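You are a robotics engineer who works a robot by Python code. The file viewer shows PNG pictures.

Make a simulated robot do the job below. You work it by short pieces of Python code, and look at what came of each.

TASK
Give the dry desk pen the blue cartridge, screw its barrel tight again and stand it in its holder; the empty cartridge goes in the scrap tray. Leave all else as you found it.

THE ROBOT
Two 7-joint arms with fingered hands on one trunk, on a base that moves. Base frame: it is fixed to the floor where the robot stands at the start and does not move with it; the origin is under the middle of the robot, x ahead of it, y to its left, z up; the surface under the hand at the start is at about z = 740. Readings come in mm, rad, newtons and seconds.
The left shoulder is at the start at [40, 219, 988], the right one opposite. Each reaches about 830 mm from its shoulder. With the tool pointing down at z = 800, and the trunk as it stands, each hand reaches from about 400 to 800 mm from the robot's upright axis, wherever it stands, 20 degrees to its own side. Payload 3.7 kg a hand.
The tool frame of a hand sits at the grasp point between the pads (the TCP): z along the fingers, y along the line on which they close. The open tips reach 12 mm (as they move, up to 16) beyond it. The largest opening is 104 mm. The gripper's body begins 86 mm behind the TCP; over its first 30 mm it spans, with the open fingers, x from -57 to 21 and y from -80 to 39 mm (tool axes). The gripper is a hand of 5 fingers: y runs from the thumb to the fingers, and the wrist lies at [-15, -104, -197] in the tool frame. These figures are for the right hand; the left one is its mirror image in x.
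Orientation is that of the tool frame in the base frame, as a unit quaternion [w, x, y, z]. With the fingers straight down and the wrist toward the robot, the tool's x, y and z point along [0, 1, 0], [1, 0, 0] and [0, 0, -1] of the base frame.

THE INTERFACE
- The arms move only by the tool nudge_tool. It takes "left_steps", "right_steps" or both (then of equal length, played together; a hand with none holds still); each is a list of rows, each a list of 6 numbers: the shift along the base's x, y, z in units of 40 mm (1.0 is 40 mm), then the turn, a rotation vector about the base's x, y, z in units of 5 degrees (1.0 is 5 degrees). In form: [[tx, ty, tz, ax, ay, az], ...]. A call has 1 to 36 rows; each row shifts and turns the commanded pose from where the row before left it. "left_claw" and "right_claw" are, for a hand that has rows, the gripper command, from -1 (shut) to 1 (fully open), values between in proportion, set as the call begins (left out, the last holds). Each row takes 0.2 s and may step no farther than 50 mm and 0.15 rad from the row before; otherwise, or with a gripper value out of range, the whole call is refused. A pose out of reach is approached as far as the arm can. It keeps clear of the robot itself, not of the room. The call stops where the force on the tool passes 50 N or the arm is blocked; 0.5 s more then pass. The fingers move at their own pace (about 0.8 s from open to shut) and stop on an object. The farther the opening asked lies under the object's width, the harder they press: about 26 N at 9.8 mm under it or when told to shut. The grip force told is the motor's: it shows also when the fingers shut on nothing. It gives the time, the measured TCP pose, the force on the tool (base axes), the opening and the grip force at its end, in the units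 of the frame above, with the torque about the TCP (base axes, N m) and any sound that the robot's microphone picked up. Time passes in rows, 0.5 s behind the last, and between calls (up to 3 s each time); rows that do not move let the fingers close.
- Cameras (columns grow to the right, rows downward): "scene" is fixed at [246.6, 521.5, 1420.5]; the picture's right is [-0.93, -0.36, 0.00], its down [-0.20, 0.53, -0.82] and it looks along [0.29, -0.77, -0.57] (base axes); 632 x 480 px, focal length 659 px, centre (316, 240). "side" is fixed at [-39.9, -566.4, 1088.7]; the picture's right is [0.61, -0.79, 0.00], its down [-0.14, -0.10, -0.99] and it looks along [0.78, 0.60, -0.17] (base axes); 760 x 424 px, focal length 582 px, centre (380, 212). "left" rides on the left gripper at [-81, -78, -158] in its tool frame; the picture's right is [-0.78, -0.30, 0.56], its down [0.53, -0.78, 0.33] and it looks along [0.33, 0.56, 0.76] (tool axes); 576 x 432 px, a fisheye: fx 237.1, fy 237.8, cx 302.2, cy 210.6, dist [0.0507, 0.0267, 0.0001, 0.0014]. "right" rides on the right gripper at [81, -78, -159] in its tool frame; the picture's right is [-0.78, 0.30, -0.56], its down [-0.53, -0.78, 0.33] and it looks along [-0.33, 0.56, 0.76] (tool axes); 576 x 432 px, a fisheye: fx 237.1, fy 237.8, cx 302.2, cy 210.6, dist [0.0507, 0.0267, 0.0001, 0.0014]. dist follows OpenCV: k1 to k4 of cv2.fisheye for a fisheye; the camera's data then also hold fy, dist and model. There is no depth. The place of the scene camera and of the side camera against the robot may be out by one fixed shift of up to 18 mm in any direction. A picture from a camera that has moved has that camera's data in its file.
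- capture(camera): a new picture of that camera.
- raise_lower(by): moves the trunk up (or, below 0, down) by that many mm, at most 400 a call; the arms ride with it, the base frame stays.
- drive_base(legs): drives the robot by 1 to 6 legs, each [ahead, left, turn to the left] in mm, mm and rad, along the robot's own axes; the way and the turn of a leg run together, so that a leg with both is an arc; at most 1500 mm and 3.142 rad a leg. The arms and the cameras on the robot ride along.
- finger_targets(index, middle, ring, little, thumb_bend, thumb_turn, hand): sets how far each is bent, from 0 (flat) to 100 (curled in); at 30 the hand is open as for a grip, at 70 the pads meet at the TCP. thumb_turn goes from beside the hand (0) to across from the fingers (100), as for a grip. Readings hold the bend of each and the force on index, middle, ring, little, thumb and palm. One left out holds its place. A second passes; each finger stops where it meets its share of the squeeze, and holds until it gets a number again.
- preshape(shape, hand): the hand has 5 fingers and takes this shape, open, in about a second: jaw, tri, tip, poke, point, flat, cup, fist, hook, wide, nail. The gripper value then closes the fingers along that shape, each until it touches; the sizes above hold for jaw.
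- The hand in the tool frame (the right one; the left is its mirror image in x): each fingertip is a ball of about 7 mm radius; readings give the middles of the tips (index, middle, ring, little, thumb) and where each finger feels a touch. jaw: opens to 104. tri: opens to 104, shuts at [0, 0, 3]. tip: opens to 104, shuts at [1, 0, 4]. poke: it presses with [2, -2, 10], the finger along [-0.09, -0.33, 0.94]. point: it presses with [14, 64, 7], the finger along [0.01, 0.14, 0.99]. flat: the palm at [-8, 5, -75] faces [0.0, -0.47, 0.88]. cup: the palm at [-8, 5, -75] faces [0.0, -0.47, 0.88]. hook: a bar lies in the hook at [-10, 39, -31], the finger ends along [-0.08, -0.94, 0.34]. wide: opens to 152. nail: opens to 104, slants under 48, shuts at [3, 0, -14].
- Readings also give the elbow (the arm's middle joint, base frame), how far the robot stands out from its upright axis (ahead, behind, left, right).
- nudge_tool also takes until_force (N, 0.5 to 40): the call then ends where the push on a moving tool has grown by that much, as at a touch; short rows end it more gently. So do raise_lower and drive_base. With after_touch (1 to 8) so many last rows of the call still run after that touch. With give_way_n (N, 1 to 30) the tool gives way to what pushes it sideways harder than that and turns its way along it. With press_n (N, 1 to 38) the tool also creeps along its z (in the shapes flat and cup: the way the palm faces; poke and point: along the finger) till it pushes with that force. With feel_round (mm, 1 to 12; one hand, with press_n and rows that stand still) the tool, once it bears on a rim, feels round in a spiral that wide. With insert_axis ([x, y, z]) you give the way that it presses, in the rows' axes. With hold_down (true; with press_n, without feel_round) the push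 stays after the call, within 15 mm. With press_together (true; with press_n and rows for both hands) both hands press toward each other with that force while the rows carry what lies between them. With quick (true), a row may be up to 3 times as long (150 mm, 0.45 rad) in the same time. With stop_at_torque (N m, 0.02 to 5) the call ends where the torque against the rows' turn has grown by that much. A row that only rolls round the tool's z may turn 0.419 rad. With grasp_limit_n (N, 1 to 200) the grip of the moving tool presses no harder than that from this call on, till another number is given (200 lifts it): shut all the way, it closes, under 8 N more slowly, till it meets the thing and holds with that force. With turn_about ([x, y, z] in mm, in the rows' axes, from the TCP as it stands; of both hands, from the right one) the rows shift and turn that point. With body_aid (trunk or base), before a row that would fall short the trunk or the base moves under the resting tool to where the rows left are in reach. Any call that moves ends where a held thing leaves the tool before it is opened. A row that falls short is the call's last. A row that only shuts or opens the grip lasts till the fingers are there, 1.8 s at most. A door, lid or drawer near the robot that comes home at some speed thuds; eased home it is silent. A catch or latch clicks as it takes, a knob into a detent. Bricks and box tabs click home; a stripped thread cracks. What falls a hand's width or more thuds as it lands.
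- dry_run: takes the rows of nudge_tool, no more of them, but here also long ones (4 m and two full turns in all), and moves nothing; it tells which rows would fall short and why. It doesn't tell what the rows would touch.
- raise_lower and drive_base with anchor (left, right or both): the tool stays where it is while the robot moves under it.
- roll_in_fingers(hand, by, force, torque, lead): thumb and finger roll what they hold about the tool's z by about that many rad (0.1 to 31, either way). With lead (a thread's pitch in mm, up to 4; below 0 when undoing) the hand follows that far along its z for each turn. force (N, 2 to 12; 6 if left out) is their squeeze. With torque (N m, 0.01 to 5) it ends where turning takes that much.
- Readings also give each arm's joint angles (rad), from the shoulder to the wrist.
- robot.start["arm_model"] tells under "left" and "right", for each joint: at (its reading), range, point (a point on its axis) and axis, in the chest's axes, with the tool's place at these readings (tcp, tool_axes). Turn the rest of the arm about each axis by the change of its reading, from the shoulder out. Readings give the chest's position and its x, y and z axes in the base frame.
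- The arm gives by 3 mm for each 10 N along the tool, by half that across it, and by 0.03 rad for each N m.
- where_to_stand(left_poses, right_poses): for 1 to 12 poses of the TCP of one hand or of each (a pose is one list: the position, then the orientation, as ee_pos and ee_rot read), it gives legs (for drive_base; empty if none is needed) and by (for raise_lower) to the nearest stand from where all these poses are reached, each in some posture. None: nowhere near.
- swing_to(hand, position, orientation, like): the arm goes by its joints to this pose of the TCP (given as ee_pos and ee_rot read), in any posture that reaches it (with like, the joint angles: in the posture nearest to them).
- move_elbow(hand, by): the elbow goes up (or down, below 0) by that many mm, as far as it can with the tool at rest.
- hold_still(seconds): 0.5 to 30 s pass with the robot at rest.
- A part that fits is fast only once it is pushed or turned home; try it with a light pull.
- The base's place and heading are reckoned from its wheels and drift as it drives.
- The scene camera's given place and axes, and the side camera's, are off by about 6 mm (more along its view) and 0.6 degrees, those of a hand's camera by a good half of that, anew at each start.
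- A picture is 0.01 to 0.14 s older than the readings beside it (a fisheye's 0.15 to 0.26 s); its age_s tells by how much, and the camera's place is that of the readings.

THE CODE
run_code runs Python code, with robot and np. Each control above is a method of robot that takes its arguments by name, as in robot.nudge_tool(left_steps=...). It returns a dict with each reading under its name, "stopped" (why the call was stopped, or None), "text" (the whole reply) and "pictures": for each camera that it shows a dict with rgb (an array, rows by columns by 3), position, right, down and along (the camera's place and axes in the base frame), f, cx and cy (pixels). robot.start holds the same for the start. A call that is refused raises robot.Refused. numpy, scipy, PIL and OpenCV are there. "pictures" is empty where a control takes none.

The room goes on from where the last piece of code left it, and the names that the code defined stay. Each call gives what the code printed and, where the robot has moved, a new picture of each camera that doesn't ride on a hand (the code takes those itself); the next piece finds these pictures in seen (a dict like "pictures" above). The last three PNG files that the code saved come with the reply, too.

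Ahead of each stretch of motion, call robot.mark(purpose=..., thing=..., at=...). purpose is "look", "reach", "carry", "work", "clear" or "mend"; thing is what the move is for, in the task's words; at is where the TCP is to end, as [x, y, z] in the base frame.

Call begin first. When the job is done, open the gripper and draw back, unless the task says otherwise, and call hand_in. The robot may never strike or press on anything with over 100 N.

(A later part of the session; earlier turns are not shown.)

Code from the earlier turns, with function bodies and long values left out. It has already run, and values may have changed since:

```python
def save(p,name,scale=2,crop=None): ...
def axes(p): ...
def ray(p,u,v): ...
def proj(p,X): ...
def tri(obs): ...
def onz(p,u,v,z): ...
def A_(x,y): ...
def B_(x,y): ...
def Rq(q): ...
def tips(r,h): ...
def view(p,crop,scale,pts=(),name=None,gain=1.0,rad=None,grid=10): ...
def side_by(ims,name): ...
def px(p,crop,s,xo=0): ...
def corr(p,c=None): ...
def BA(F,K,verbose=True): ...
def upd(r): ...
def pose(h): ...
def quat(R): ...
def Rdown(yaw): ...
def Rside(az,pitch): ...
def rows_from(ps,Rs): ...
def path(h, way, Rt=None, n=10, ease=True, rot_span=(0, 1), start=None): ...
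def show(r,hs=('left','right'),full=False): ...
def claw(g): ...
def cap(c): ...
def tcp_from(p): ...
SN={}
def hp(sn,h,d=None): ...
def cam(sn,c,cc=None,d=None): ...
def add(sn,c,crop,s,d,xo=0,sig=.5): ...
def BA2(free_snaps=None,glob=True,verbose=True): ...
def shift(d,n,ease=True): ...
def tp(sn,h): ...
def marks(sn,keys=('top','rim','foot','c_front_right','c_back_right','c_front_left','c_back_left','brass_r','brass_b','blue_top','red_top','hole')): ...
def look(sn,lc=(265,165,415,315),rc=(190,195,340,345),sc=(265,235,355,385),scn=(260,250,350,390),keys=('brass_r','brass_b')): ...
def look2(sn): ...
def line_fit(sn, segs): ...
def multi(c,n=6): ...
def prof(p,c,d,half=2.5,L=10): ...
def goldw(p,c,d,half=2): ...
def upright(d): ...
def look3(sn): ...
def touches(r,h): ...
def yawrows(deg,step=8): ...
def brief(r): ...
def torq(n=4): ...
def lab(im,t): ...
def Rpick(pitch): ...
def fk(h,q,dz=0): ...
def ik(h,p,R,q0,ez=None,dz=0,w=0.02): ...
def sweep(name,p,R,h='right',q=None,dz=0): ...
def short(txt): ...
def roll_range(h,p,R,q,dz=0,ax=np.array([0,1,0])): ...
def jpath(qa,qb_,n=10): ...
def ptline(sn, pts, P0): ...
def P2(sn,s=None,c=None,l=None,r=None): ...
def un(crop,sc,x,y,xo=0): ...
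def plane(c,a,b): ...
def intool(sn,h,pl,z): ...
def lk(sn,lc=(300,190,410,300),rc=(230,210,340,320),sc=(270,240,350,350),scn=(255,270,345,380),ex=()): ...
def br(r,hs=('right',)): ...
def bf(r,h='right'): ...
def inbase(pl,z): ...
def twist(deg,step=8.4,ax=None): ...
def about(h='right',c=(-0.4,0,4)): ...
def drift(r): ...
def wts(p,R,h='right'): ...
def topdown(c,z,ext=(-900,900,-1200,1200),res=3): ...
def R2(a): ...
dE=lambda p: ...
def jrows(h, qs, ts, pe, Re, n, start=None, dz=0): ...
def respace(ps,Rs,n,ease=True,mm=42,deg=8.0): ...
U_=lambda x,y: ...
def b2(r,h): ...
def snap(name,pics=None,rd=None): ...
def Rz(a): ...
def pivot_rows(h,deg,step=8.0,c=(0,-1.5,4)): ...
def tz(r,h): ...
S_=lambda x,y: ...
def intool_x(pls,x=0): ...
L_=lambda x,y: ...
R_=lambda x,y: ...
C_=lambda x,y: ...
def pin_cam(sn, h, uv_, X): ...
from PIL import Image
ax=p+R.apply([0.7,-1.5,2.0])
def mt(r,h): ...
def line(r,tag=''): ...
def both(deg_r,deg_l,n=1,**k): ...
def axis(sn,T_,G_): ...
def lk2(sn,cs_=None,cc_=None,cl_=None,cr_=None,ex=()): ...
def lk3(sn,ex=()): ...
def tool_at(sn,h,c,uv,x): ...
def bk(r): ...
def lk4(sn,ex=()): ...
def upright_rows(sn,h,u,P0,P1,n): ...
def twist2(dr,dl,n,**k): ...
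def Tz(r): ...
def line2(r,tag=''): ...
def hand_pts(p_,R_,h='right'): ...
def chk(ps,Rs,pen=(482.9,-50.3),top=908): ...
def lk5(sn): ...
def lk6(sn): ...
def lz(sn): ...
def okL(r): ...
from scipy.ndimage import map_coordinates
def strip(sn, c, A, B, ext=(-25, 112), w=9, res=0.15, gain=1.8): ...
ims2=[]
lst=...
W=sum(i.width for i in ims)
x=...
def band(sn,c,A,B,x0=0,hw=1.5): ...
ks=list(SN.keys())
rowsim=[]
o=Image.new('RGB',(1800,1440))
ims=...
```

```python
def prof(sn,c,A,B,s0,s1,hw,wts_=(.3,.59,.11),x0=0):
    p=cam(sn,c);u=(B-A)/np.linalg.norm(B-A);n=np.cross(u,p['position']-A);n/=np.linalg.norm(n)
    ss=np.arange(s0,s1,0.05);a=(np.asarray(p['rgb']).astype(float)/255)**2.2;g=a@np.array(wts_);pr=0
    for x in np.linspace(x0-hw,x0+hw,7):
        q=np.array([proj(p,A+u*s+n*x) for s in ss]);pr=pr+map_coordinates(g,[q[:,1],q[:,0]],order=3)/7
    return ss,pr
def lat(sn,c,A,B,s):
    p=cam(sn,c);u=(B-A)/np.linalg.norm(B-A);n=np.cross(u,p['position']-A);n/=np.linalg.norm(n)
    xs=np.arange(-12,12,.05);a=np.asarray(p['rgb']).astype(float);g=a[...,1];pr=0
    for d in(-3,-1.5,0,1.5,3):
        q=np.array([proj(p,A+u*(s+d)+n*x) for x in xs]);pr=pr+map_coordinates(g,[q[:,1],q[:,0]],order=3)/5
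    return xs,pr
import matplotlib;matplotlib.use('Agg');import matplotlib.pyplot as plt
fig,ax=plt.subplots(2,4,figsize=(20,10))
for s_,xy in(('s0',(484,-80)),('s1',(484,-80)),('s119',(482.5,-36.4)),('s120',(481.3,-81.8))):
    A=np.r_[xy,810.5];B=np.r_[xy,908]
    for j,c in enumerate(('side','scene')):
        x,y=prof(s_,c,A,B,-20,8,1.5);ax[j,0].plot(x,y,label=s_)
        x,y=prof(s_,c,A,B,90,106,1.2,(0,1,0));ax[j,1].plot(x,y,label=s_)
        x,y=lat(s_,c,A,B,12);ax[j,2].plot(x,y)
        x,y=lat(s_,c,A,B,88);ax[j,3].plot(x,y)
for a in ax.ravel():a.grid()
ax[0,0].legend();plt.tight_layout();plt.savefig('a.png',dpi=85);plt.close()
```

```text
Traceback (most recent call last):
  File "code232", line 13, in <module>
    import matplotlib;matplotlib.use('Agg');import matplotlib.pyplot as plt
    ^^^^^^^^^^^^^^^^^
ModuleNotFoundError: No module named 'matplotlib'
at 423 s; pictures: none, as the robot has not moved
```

```python
def edges(x,y,n=3):
    d=np.gradient(y,x);a=np.abs(d);k=[i for i in range(1,len(a)-1) if a[i]>a[i-1] and a[i]>=a[i+1]]
    k=sorted(sorted(k,key=lambda i:-a[i])[:n]);return [('%+.2f'%x[i])+('^' if d[i]>0 else 'v') for i in k]
for s_,xy in(('s0',(484,-80)),('s1',(484,-80)),('s2',(484,-80)),('s118',(482.5,-36.4)),('s119',(482.5,-36.4)),('s120',(481.3,-81.8))):
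    A=np.r_[xy,810.5];B=np.r_[xy,908]
    for c in('side','scene'):
        print(s_,c,'ring',edges(*prof(s_,c,A,B,-20,8,1.5),3),'top',edges(*prof(s_,c,A,B,92,104,1.2,(0,1,0)),1),'lat12',edges(*lat(s_,c,A,B,12),2),'lat88',edges(*lat(s_,c,A,B,88),2))
```

```text
s0 side ring ['-15.90v', '-1.35^', '+1.65v'] top ['+97.00^'] lat12 ['-6.60v', '+6.20^'] lat88 ['+4.50^', '+9.65^']
s0 scene ring ['-8.05v', '-5.70^', '-2.40v'] top ['+99.65^'] lat12 ['-6.50v', '+6.40^'] lat88 ['-4.75v', '+4.90^']
s1 side ring ['-15.85v', '-1.55^', '+1.60v'] top ['+97.40^'] lat12 ['-6.60v', '+6.25^'] lat88 ['+4.50^', '+9.65^']
s1 scene ring ['-8.10v', '-5.75^', '-2.60v'] top ['+99.65^'] lat12 ['-6.50v', '+6.45^'] lat88 ['-4.75v', '+4.85^']
s2 side ring ['-15.90v', '-1.05^', '+1.65v'] top ['+99.00^'] lat12 ['-6.65v', '+5.95^'] lat88 ['-11.55v', '+9.65^']
s2 scene ring ['-8.30v', '-5.80^', '-2.70v'] top ['+99.80^'] lat12 ['-6.50v', '+6.45^'] lat88 ['-4.75v', '+4.90^']
s118 side ring ['-6.35v', '-0.85^', '+3.35v'] top ['+99.70v'] lat12 ['+5.95^', '+7.90v'] lat88 ['-4.90v', '+4.05^']
s118 scene ring ['-17.65v', '-4.45^', '-2.30v'] top ['+99.70^'] lat12 ['-7.95v', '+5.50^'] lat88 ['-5.60v', '+3.45^']
s119 side ring ['-14.60v', '-0.80^', '+2.00v'] top ['+99.65v'] lat12 ['-5.45v', '+6.15^'] lat88 ['-4.85v', '+4.70^']
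s119 scene ring ['-4.90^', '-2.40v', '-0.20^'] top ['+99.70^'] lat12 ['-8.00v', '+5.05^'] lat88 ['-5.65v', '+2.55^']
s120 side ring ['-16.00v', '-1.10^', '+1.55v'] top ['+98.05^'] lat12 ['-6.15v', '+6.70^'] lat88 ['+4.95^', '+10.10^']
s120 scene ring ['-3.15^', '-0.95v', '+1.15^'] top ['+100.80^'] lat12 ['-6.75v', '+6.75^'] lat88 ['-4.50v', '+5.20^']
at 423 s; pictures: none, as the robot has not moved
```

```python
robot.mark(purpose='work',thing='pen barrel',at=[478.5,-80.9,902])
r=robot.nudge_tool(right_steps=shift((0,0,5),3,False),until_force=7);upd(r);br(r,('left','right'));print(r['left_finger_force'])
lz('s126')
```

```text
t 424.4 
   l [481.4, -78.5, 808.8] F [-0.6, 0.1, 1.8] T [-0.03, 0.02, -0.02] ff [3.6, 0.0, 4.0] tips [[-1.3, 8.5, 4.2], [8.5, -2.9, -55.6], [-0.9, -12.6, 2.6]] tch [[-1.5, 2.4, 3.1], [-0.6, -7.3, 2.7]]
   r [477.4, -79.3, 880.5] F [0.1, 0.1, -1.8] T [-0.02, -0.02, 0.0] ff [3.9, 3.3, 5.7] tips [[9.0, 10.4, 3.9], [-8.6, 6.5, 4.0], [0.5, -11.6, 3.0]] tch [[6.5, 5.7, 3.8], [-4.5, 4.3, 5.6], [1.1, -6.1, 2.9]]
3.9
at 424 s; pictures: scene, side, b.png, c.png
```

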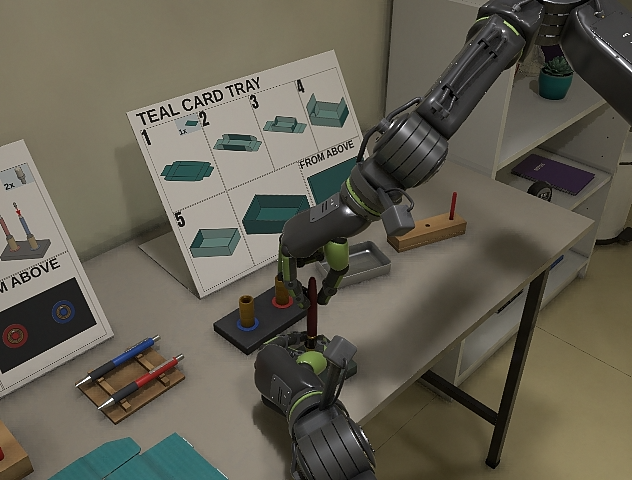

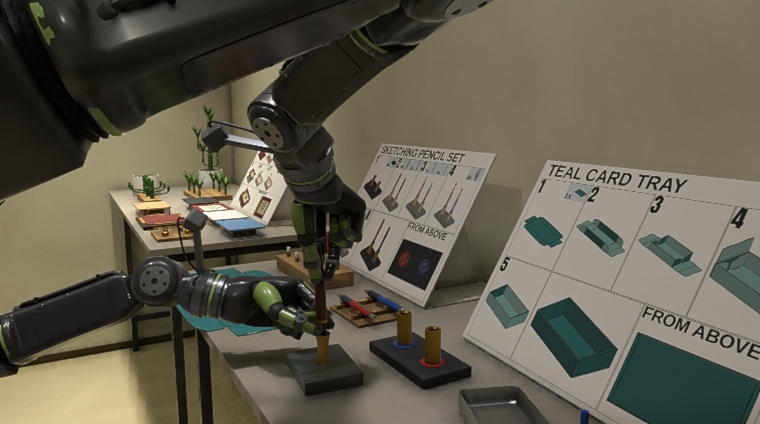

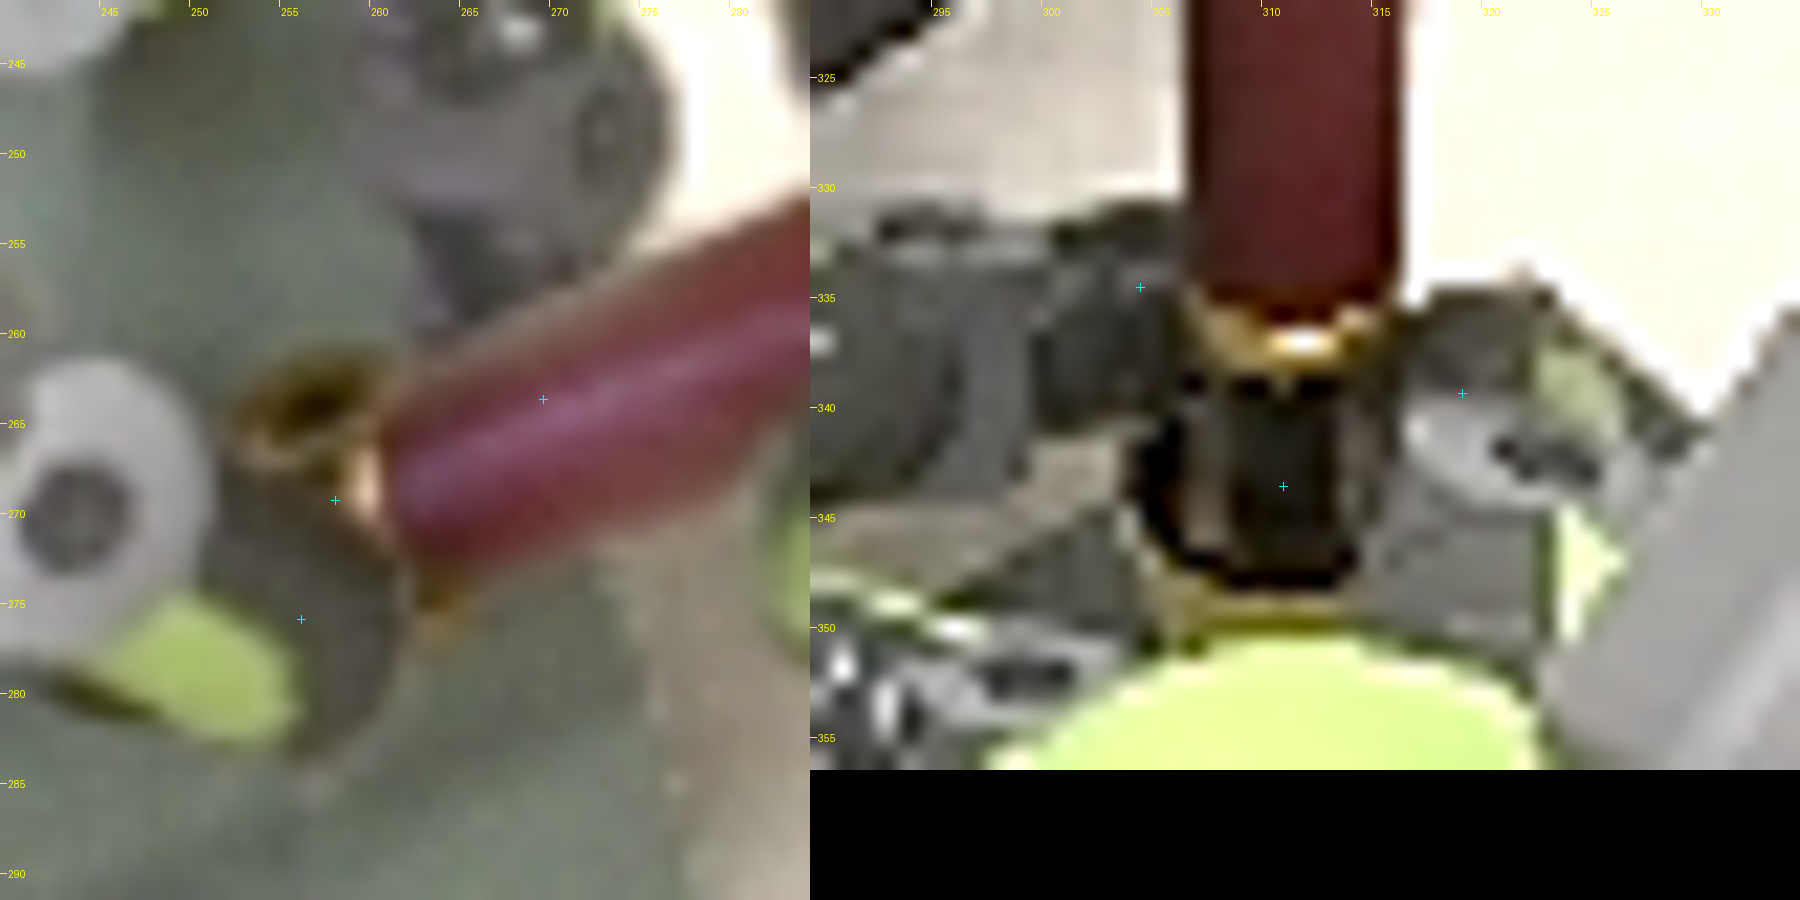

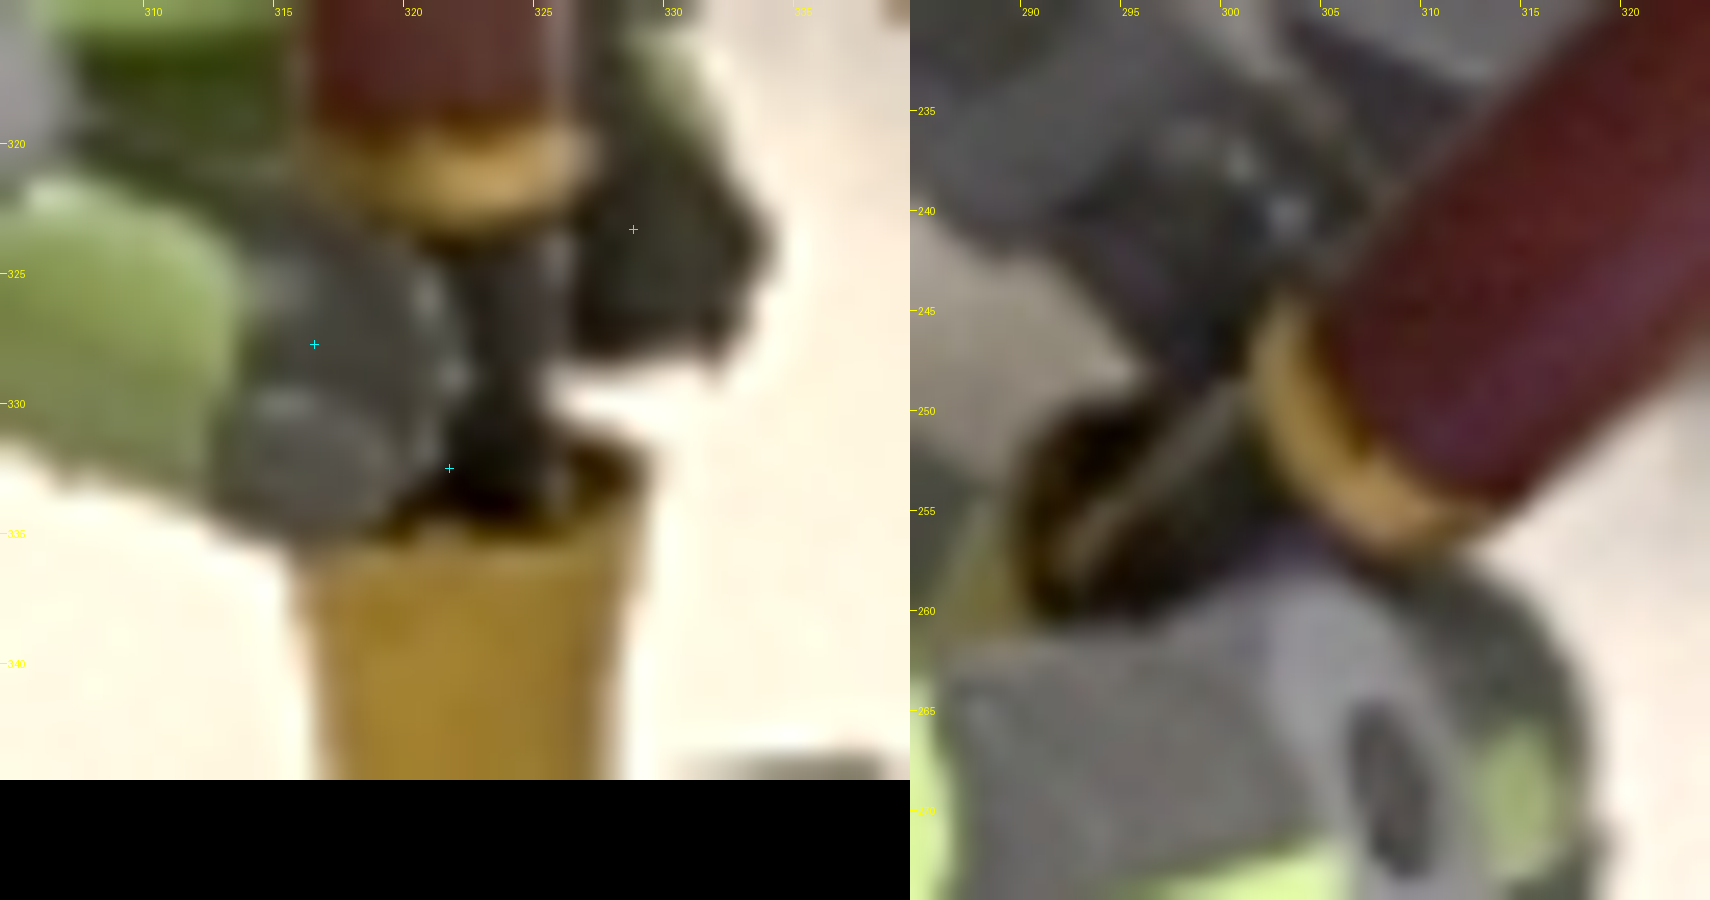

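```python
r=robot.nudge_tool(right_steps=shift((0,0,21),5,False),left_steps=shift((0,0,16),5,False));upd(r);br(r,('left','right'));print(r['left_finger_force'])
def ln(sn,name='a.png'):
    snap(sn);m=list(tp(sn,'left')[[0,4]])
    side_by([view(cam(sn,'side'),(305,295,340,345),18,m,gain=2.0,grid=5),view(cam(sn,'scene'),(293,315,328,355),22.5,m,gain=2.0,grid=5)],name)
    side_by([view(cam(sn,'left'),(270,225,330,285),15,[],gain=2.2,grid=5),view(cam(sn,'right'),(235,242,295,302),15,m,gain=2.2,grid=5)],'b.png')
ln('s127')
```

```text
t 425.7 
   l [479.8, -77.3, 825.1] F [-0.3, 0.2, 4.9] T [-0.01, -0.01, 0.0] ff [7.4, 0.1, 8.0] tips [[-1.9, 9.2, 4.2], [9.1, -2.5, -57.7], [-2.0, -10.9, 1.6]] tch [[-3.0, 3.8, 3.2], [-1.8, -5.8, 2.0]]
   r [478.9, -79.3, 903.4] F [-0.7, -0.3, -5.5] T [-0.01, -0.03, -0.08] ff [5.2, 4.3, 7.0] tips [[9.0, 10.4, 3.9], [-8.6, 6.5, 4.0], [0.5, -11.6, 3.0]] tch [[5.5, 6.0, 3.7], [-5.0, 4.3, 6.0], [1.0, -5.5, 3.3]]
8.1
at 426 s; pictures: scene, side, a.png, b.png
```

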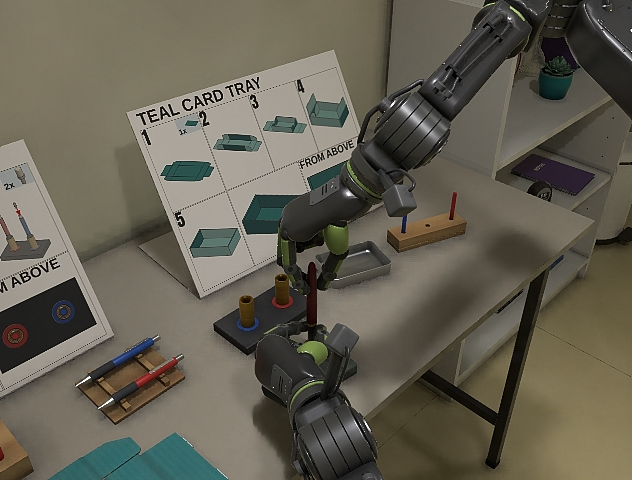

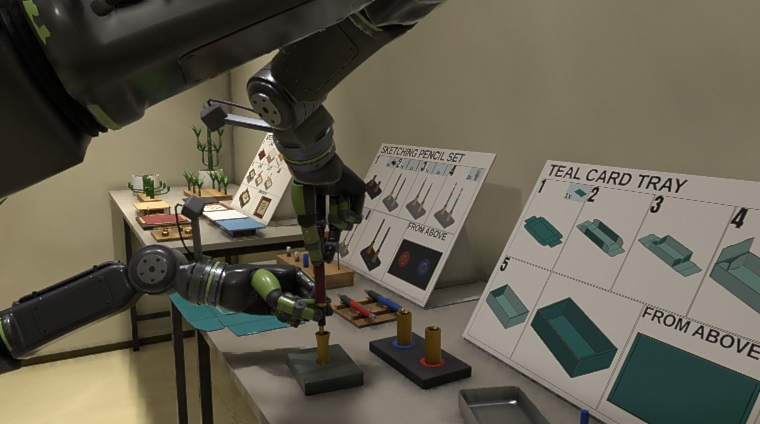

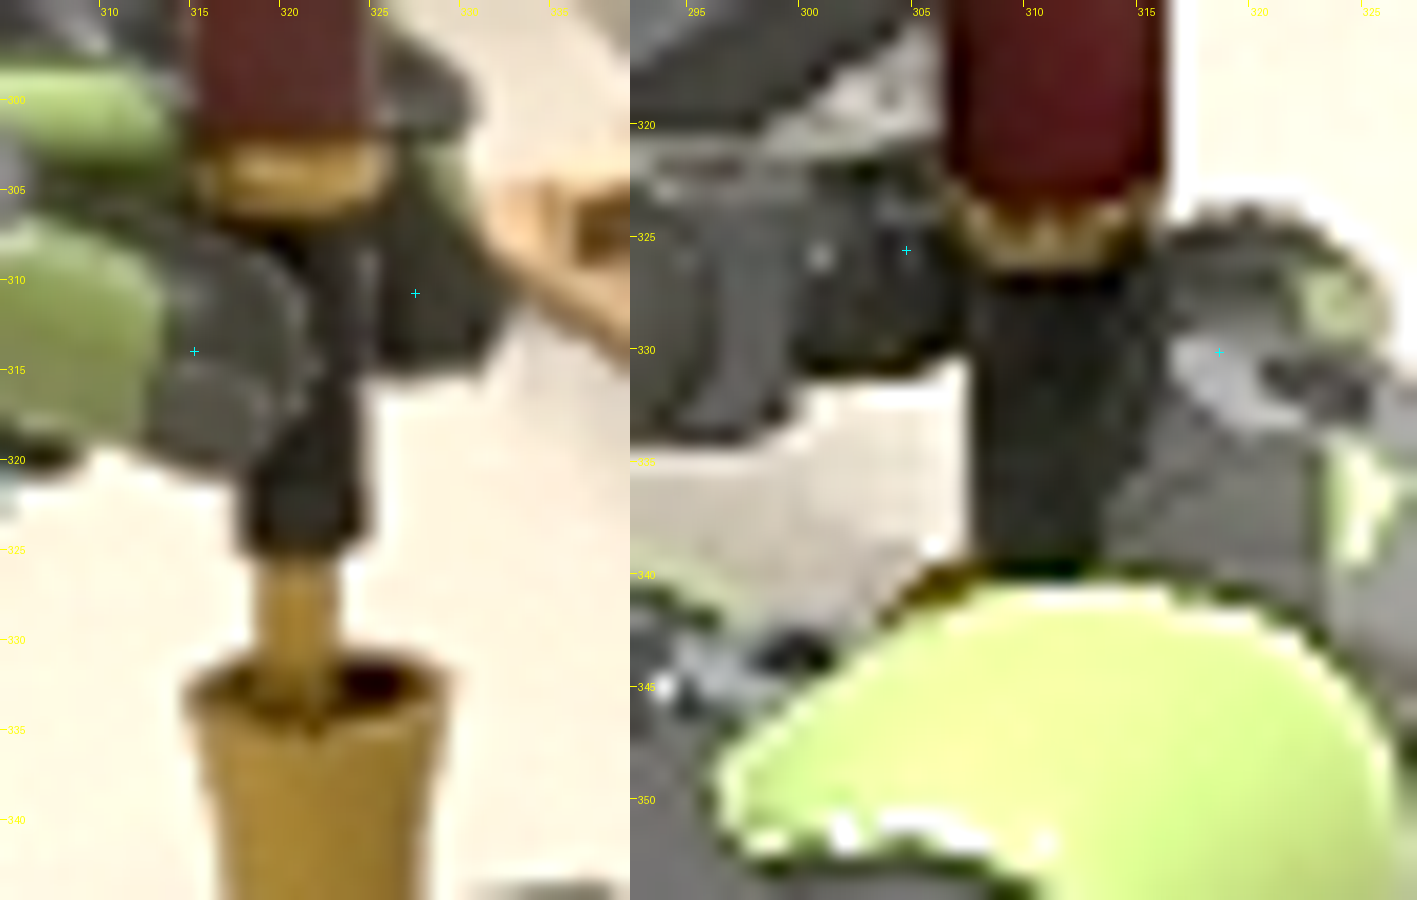

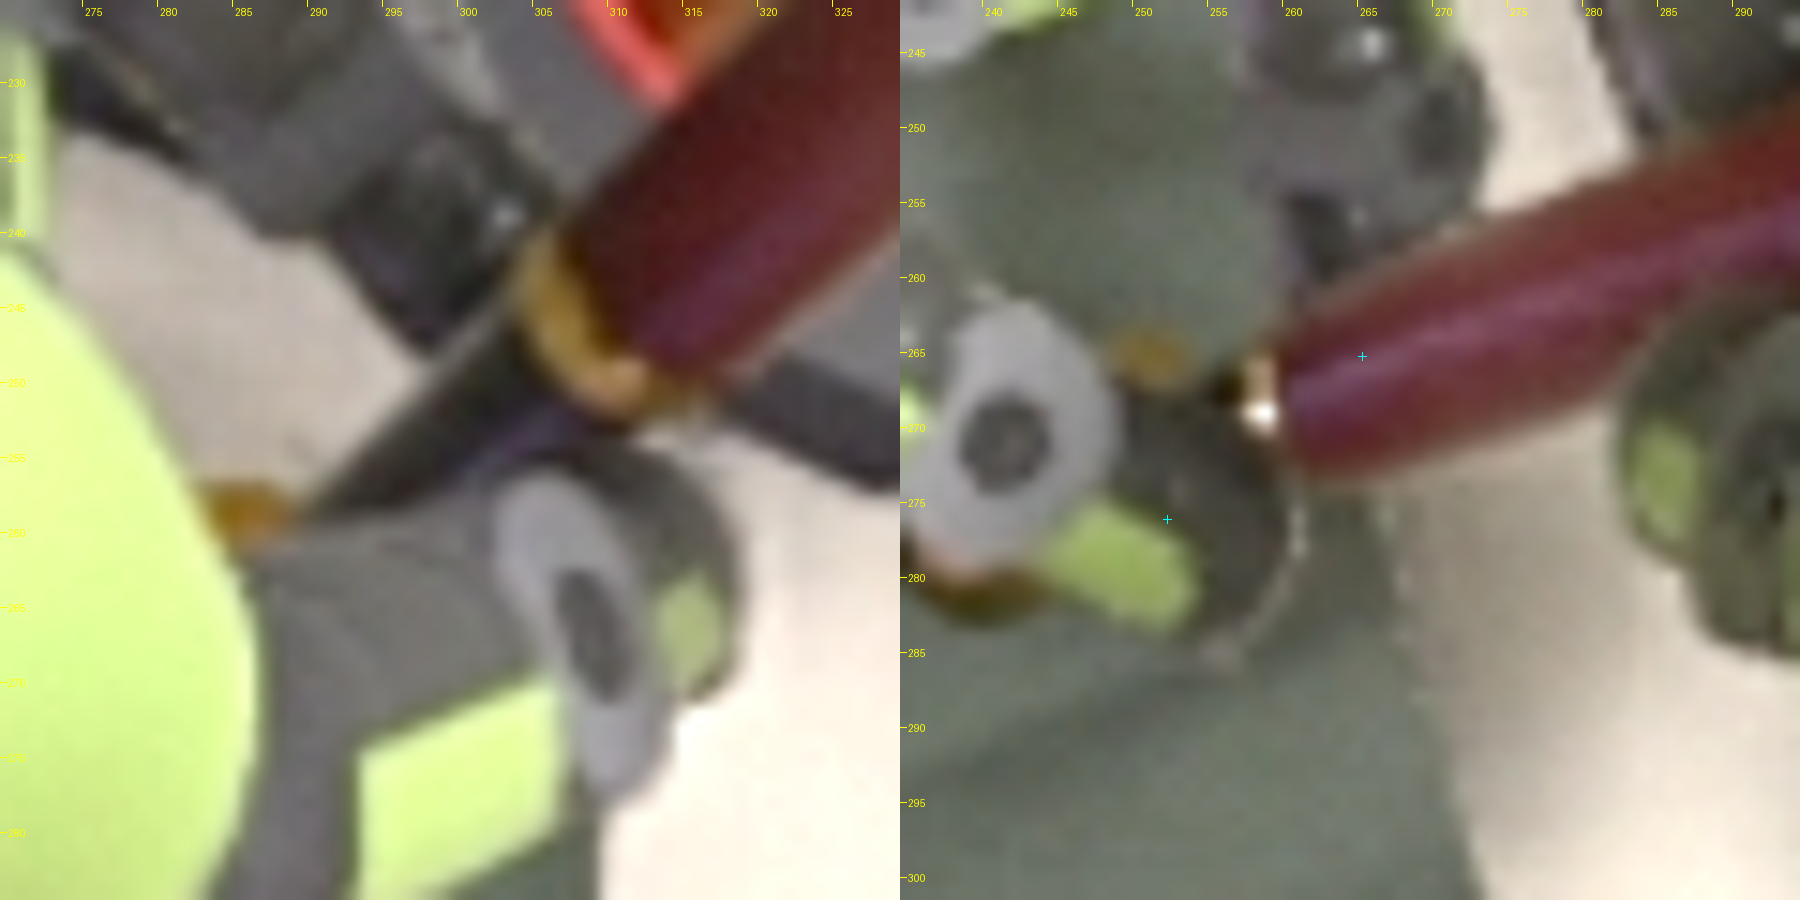

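```python
robot.mark(purpose='work',thing='pen barrel',at=[478.9,-79.3,903])
rows=[[0,0,0,0,0,x/5] for x in(6,12,14,14,14,12,8)]
r=robot.nudge_tool(right_steps=rows,left_steps=shift((0,0,3.5),2,False)+[[0]*6]*5);upd(r);br(r,('left','right'));print(r['left_finger_force'])
ln('s128')
```

```text
t 427.5 
   l [479.6, -77.8, 826.4] F [-0.6, -0.1, 1.8] T [0.05, -0.03, 0.01] ff [2.7, 0.0, 3.0] tips [[-0.6, 9.6, 4.2], [9.3, -3.3, -56.0], [-0.1, -13.5, 2.7]] tch [[-0.6, 3.9, 2.5], [-0.6, -5.8, 2.2]]
   r [476.6, -80.4, 903.0] F [-0.4, -0.5, -1.6] T [0.02, -0.03, 0.0] ff [5.5, 3.9, 7.5] tips [[9.0, 10.4, 3.9], [-8.9, 5.9, 4.2], [0.5, -11.6, 3.0]] tch [[5.5, 6.1, 3.8], [-5.2, 2.9, 6.1], [0.7, -5.8, 2.8]]
3.5
at 427 s; pictures: scene, side, a.png, b.png
```

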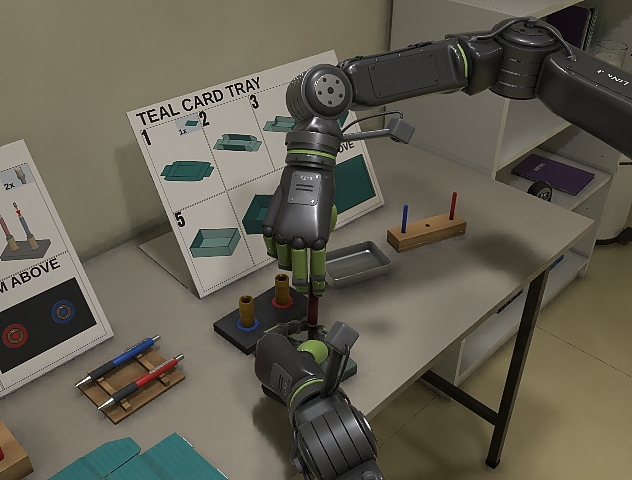

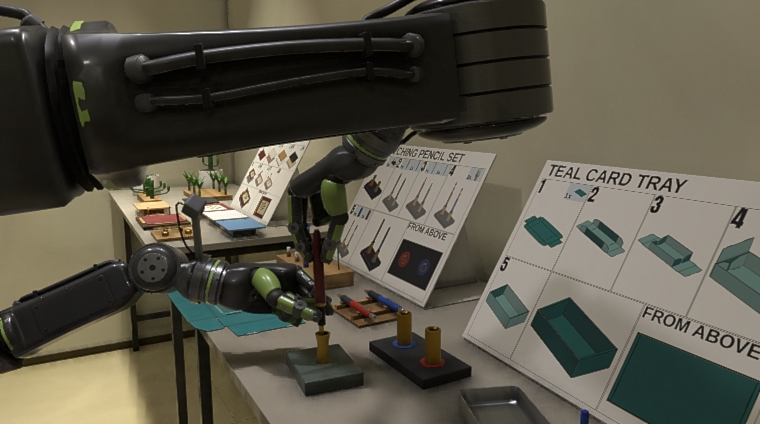

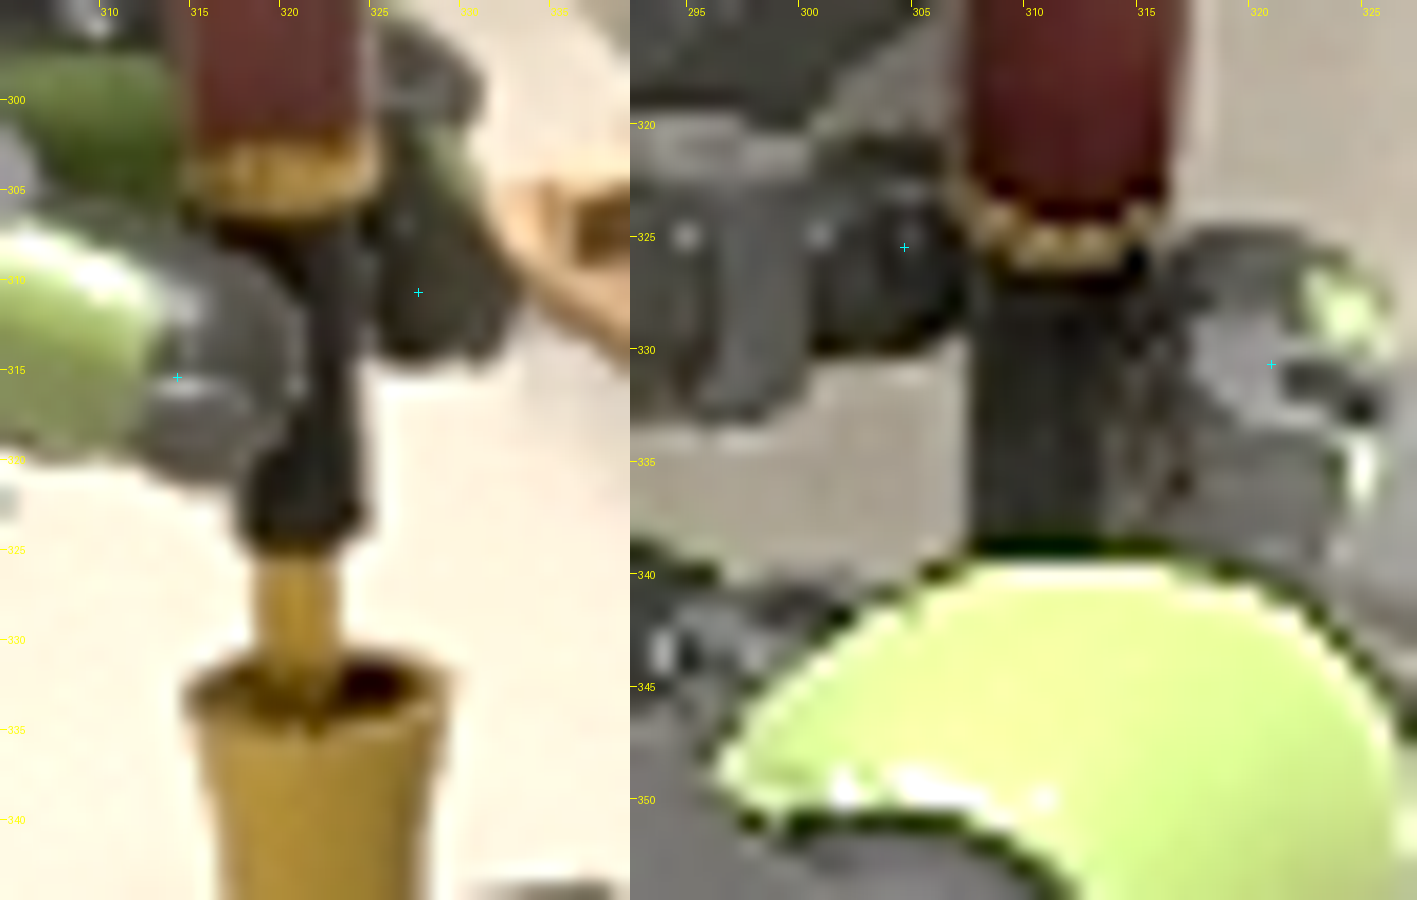

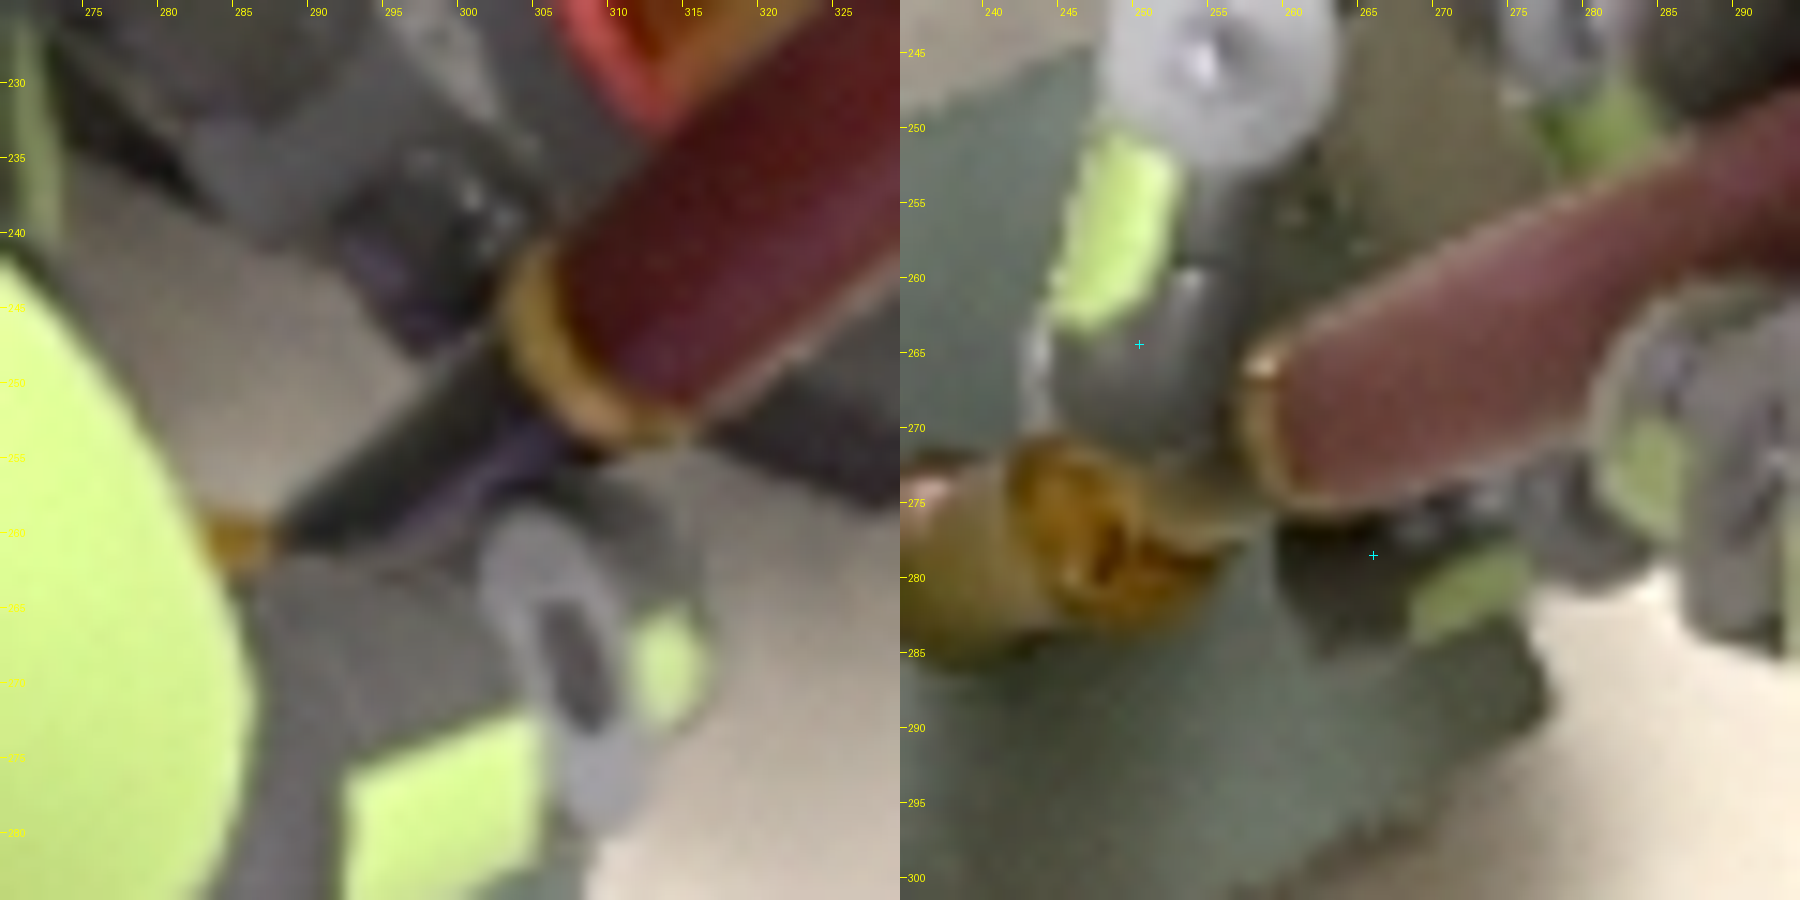

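```python
for k in ks[:86:1]:
    print(k,SN[k]['pose']['left'][0].round(0).astype(int).tolist(),SN[k]['pose']['right'][0].round(0).astype(int).tolist(),end=' | ')
ims=[]
for s_ in('s86','s92','s95','s96','s97'):
    p=cam(s_,'scene');u,v=proj(p,np.array([475,-20,840.]));u,v=int(u),int(v)
    a=view(p,(u-50,v-50,u+50,v+50),3.6,[],gain=1.8,grid=0)
    p=cam(s_,'left');u,v=proj(p,np.array([475,-20,840.]));u,v=int(u),int(v)
    b=view(p,(u-90,v-90,u+90,v+90),2,[],gain=1.8,grid=0)
    p=cam(s_,'side');u,v=proj(p,np.array([475,-20,840.]));u,v=int(u),int(v)
    c=view(p,(u-50,v-50,u+50,v+50),3.6,[],gain=1.8,grid=0);ims.append((a,b,c))
o=Image.new('RGB',(1800,1080))
for i,t_ in enumerate(ims):
    for j,im in enumerate(t_):o.paste(im,(360*i,360*j))
o.save('a.png')
```

```text
s0 [585, 186, 971] [503, -320, 997] | s1 [482, -26, 838] [485, -82, 936] | s2 [481, -25, 838] [484, -79, 890] | s3 [484, -78, 809] [483, -79, 896] | s4 [484, -80, 811] [484, -76, 897] | s5 [485, -52, 810] [485, -57, 892] | s6 [485, -52, 808] [485, -57, 896] | s7 [486, -52, 808] [485, -57, 896] | s8 [487, -55, 807] [485, -57, 896] | s9 [486, -55, 808] [485, -57, 896] | s10 [486, -55, 808] [485, -57, 896] | s11 [485, -58, 808] [485, -58, 896] | s12 [486, -58, 808] [486, -58, 895] | s13 [486, -58, 807] [494, -59, 896] | s14 [487, -14, 826] [488, -57, 912] | s15 [486, -14, 826] [488, -57, 912] | s16 [488, -56, 820] [485, -59, 912] | s17 [486, -56, 820] [485, -59, 913] | s18 [485, -57, 819] [485, -59, 913] | s19 [485, -58, 819] [487, -56, 912] | s20 [485, -58, 819] [487, -55, 912] | s21 [485, -57, 819] [487, -56, 913] | s22 [485, -57, 819] [487, -55, 912] | s23 [485, -58, 819] [486, -57, 912] | s24 [485, -57, 819] [486, -55, 913] | s25 [485, -58, 818] [486, -56, 911] | s26 [485, -58, 819] [486, -56, 911] | s27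 [485, -58, 819] [486, -56, 911] | s28 [486, -56, 819] [479, 45, 883] | s29 [486, -56, 819] [478, 48, 856] | s30 [486, -56, 819] [478, 48, 857] | s31 [486, -56, 819] [477, 47, 852] | s32 [486, -56, 819] [477, 47, 852] | s33 [486, -56, 819] [478, 54, 887] | s34 [469, 46, 845] [492, -53, 932] | s35 [469, 46, 845] [488, -54, 885] | s36 [471, 46, 845] [490, -51, 943] | s37 [471, 46, 845] [485, -52, 869] | s38 [471, 46, 845] [488, -54, 869] | s39 [471, 46, 845] [488, -54, 869] | s40 [471, 46, 845] [488, -54, 869] | s41 [471, 46, 845] [488, -54, 869] | s42 [471, 46, 845] [488, -54, 869] | s43 [471, 46, 845] [488, -52, 870] | s44 [491, -26, 835] [489, -51, 908] | s45 [484, -46, 834] [489, -51, 908] | s46 [485, -46, 834] [489, -51, 908] | s47 [487, -45, 836] [491, -52, 910] | s48 [487, -45, 836] [490, -52, 910] | s49 [487, -45, 836] [490, -52, 909] | s50 [487, -45, 836] [490, -52, 909] | s51 [110, 381, 387] [412, -97, 1188] | s52 [368, 85, 386] [316, -477, 1189] | s53 [368, 86, 164] [316, -476, 968] | s54 [366, 77, 40] [316, -477, 967] | s55 [368, 76, 12] [316, -477, 967] | s56 [368, 76, 31] [316, -477, 967] | s57 [115, 375, 462] [408, -98, 1267] | s58 [492, -47, 898] [408, -97, 1267] | s59 [486, -44, 880] [408, -97, 1267] | s60 [486, -44, 848] [408, -97, 1267] | s61 [490, 0, 817] [476, -77, 862] | s62 [490, -1, 817] [486, -53, 864] | s63 [487, -47, 815] [486, -52, 885] | s64 [486, -45, 816] [486, -52, 885] | s65 [487, -46, 815] [489, -55, 882] | s66 [487, -46, 815] [489, -55, 882] | s67 [486, -44, 815] [499, 41, 872] | s68 [486, -44, 815] [503, 49, 850] | s69 [487, -1, 817] [490, -53, 936] | s70 [487, -1, 817] [490, -53, 936] | s71 [487, -2, 818] [487, -50, 919] | s72 [486, -2, 818] [487, -51, 880] | s73 [487, -2, 818] [487, -84, 848] | s74 [487, -2, 818] [487, -53, 852] | s75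 [489, -47, 818] [487, -52, 874] | s76 [489, -47, 818] [486, -52, 874] | s77 [488, -47, 817] [487, -52, 874] | s78 [488, -46, 818] [486, -53, 874] | s79 [489, -45, 819] [486, -52, 873] | s80 [487, -42, 817] [485, -37, 874] | s81 [487, -42, 817] [484, -58, 873] | s82 [490, 40, 828] [488, -49, 874] | s83 [490, 39, 828] [491, -91, 864] | s84 [490, 39, 828] [491, -91, 864] | s85 [490, 40, 828] [461, 3, 877] |
at 427 s; pictures: a.png
```

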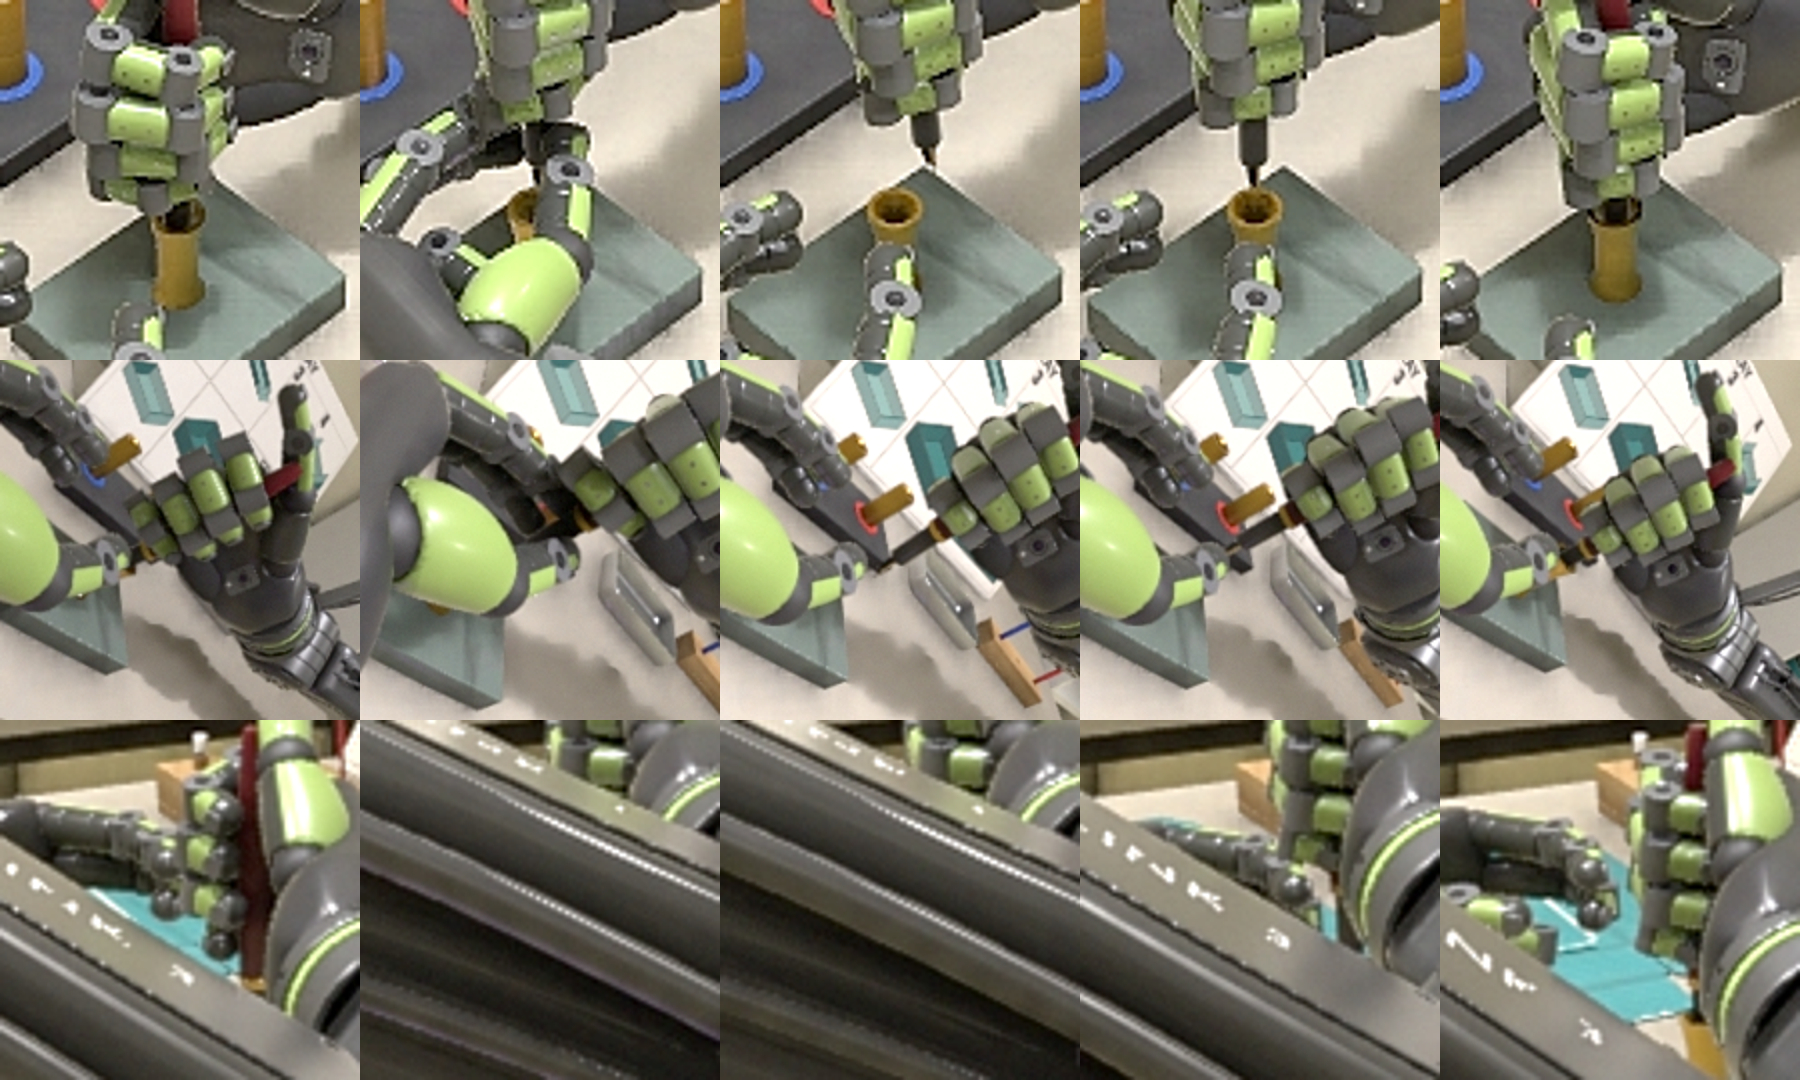

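```python
o=Image.new('RGB',(1800,1080))
for i,(s_,P) in enumerate((('s44',(489,-52,815)),('s58',(492,-50,830)),('s59',(486,-50,815)),('s14',(486,-57,805)),('s96',(484,-50,815)))):
    for j,c in enumerate(('side','scene','left')):
        p=cam(s_,c);u,v=proj(p,np.array(P,float));u,v=int(u),int(v);k=30 if c!='left' else 45
        o.paste(view(p,(u-k,v-k,u+k,v+k),180/k,[],gain=1.8,grid=0).resize((360,360)),(360*i,360*j))
o.save('a.png')
```

```text
at 427 s; pictures: a.png
```

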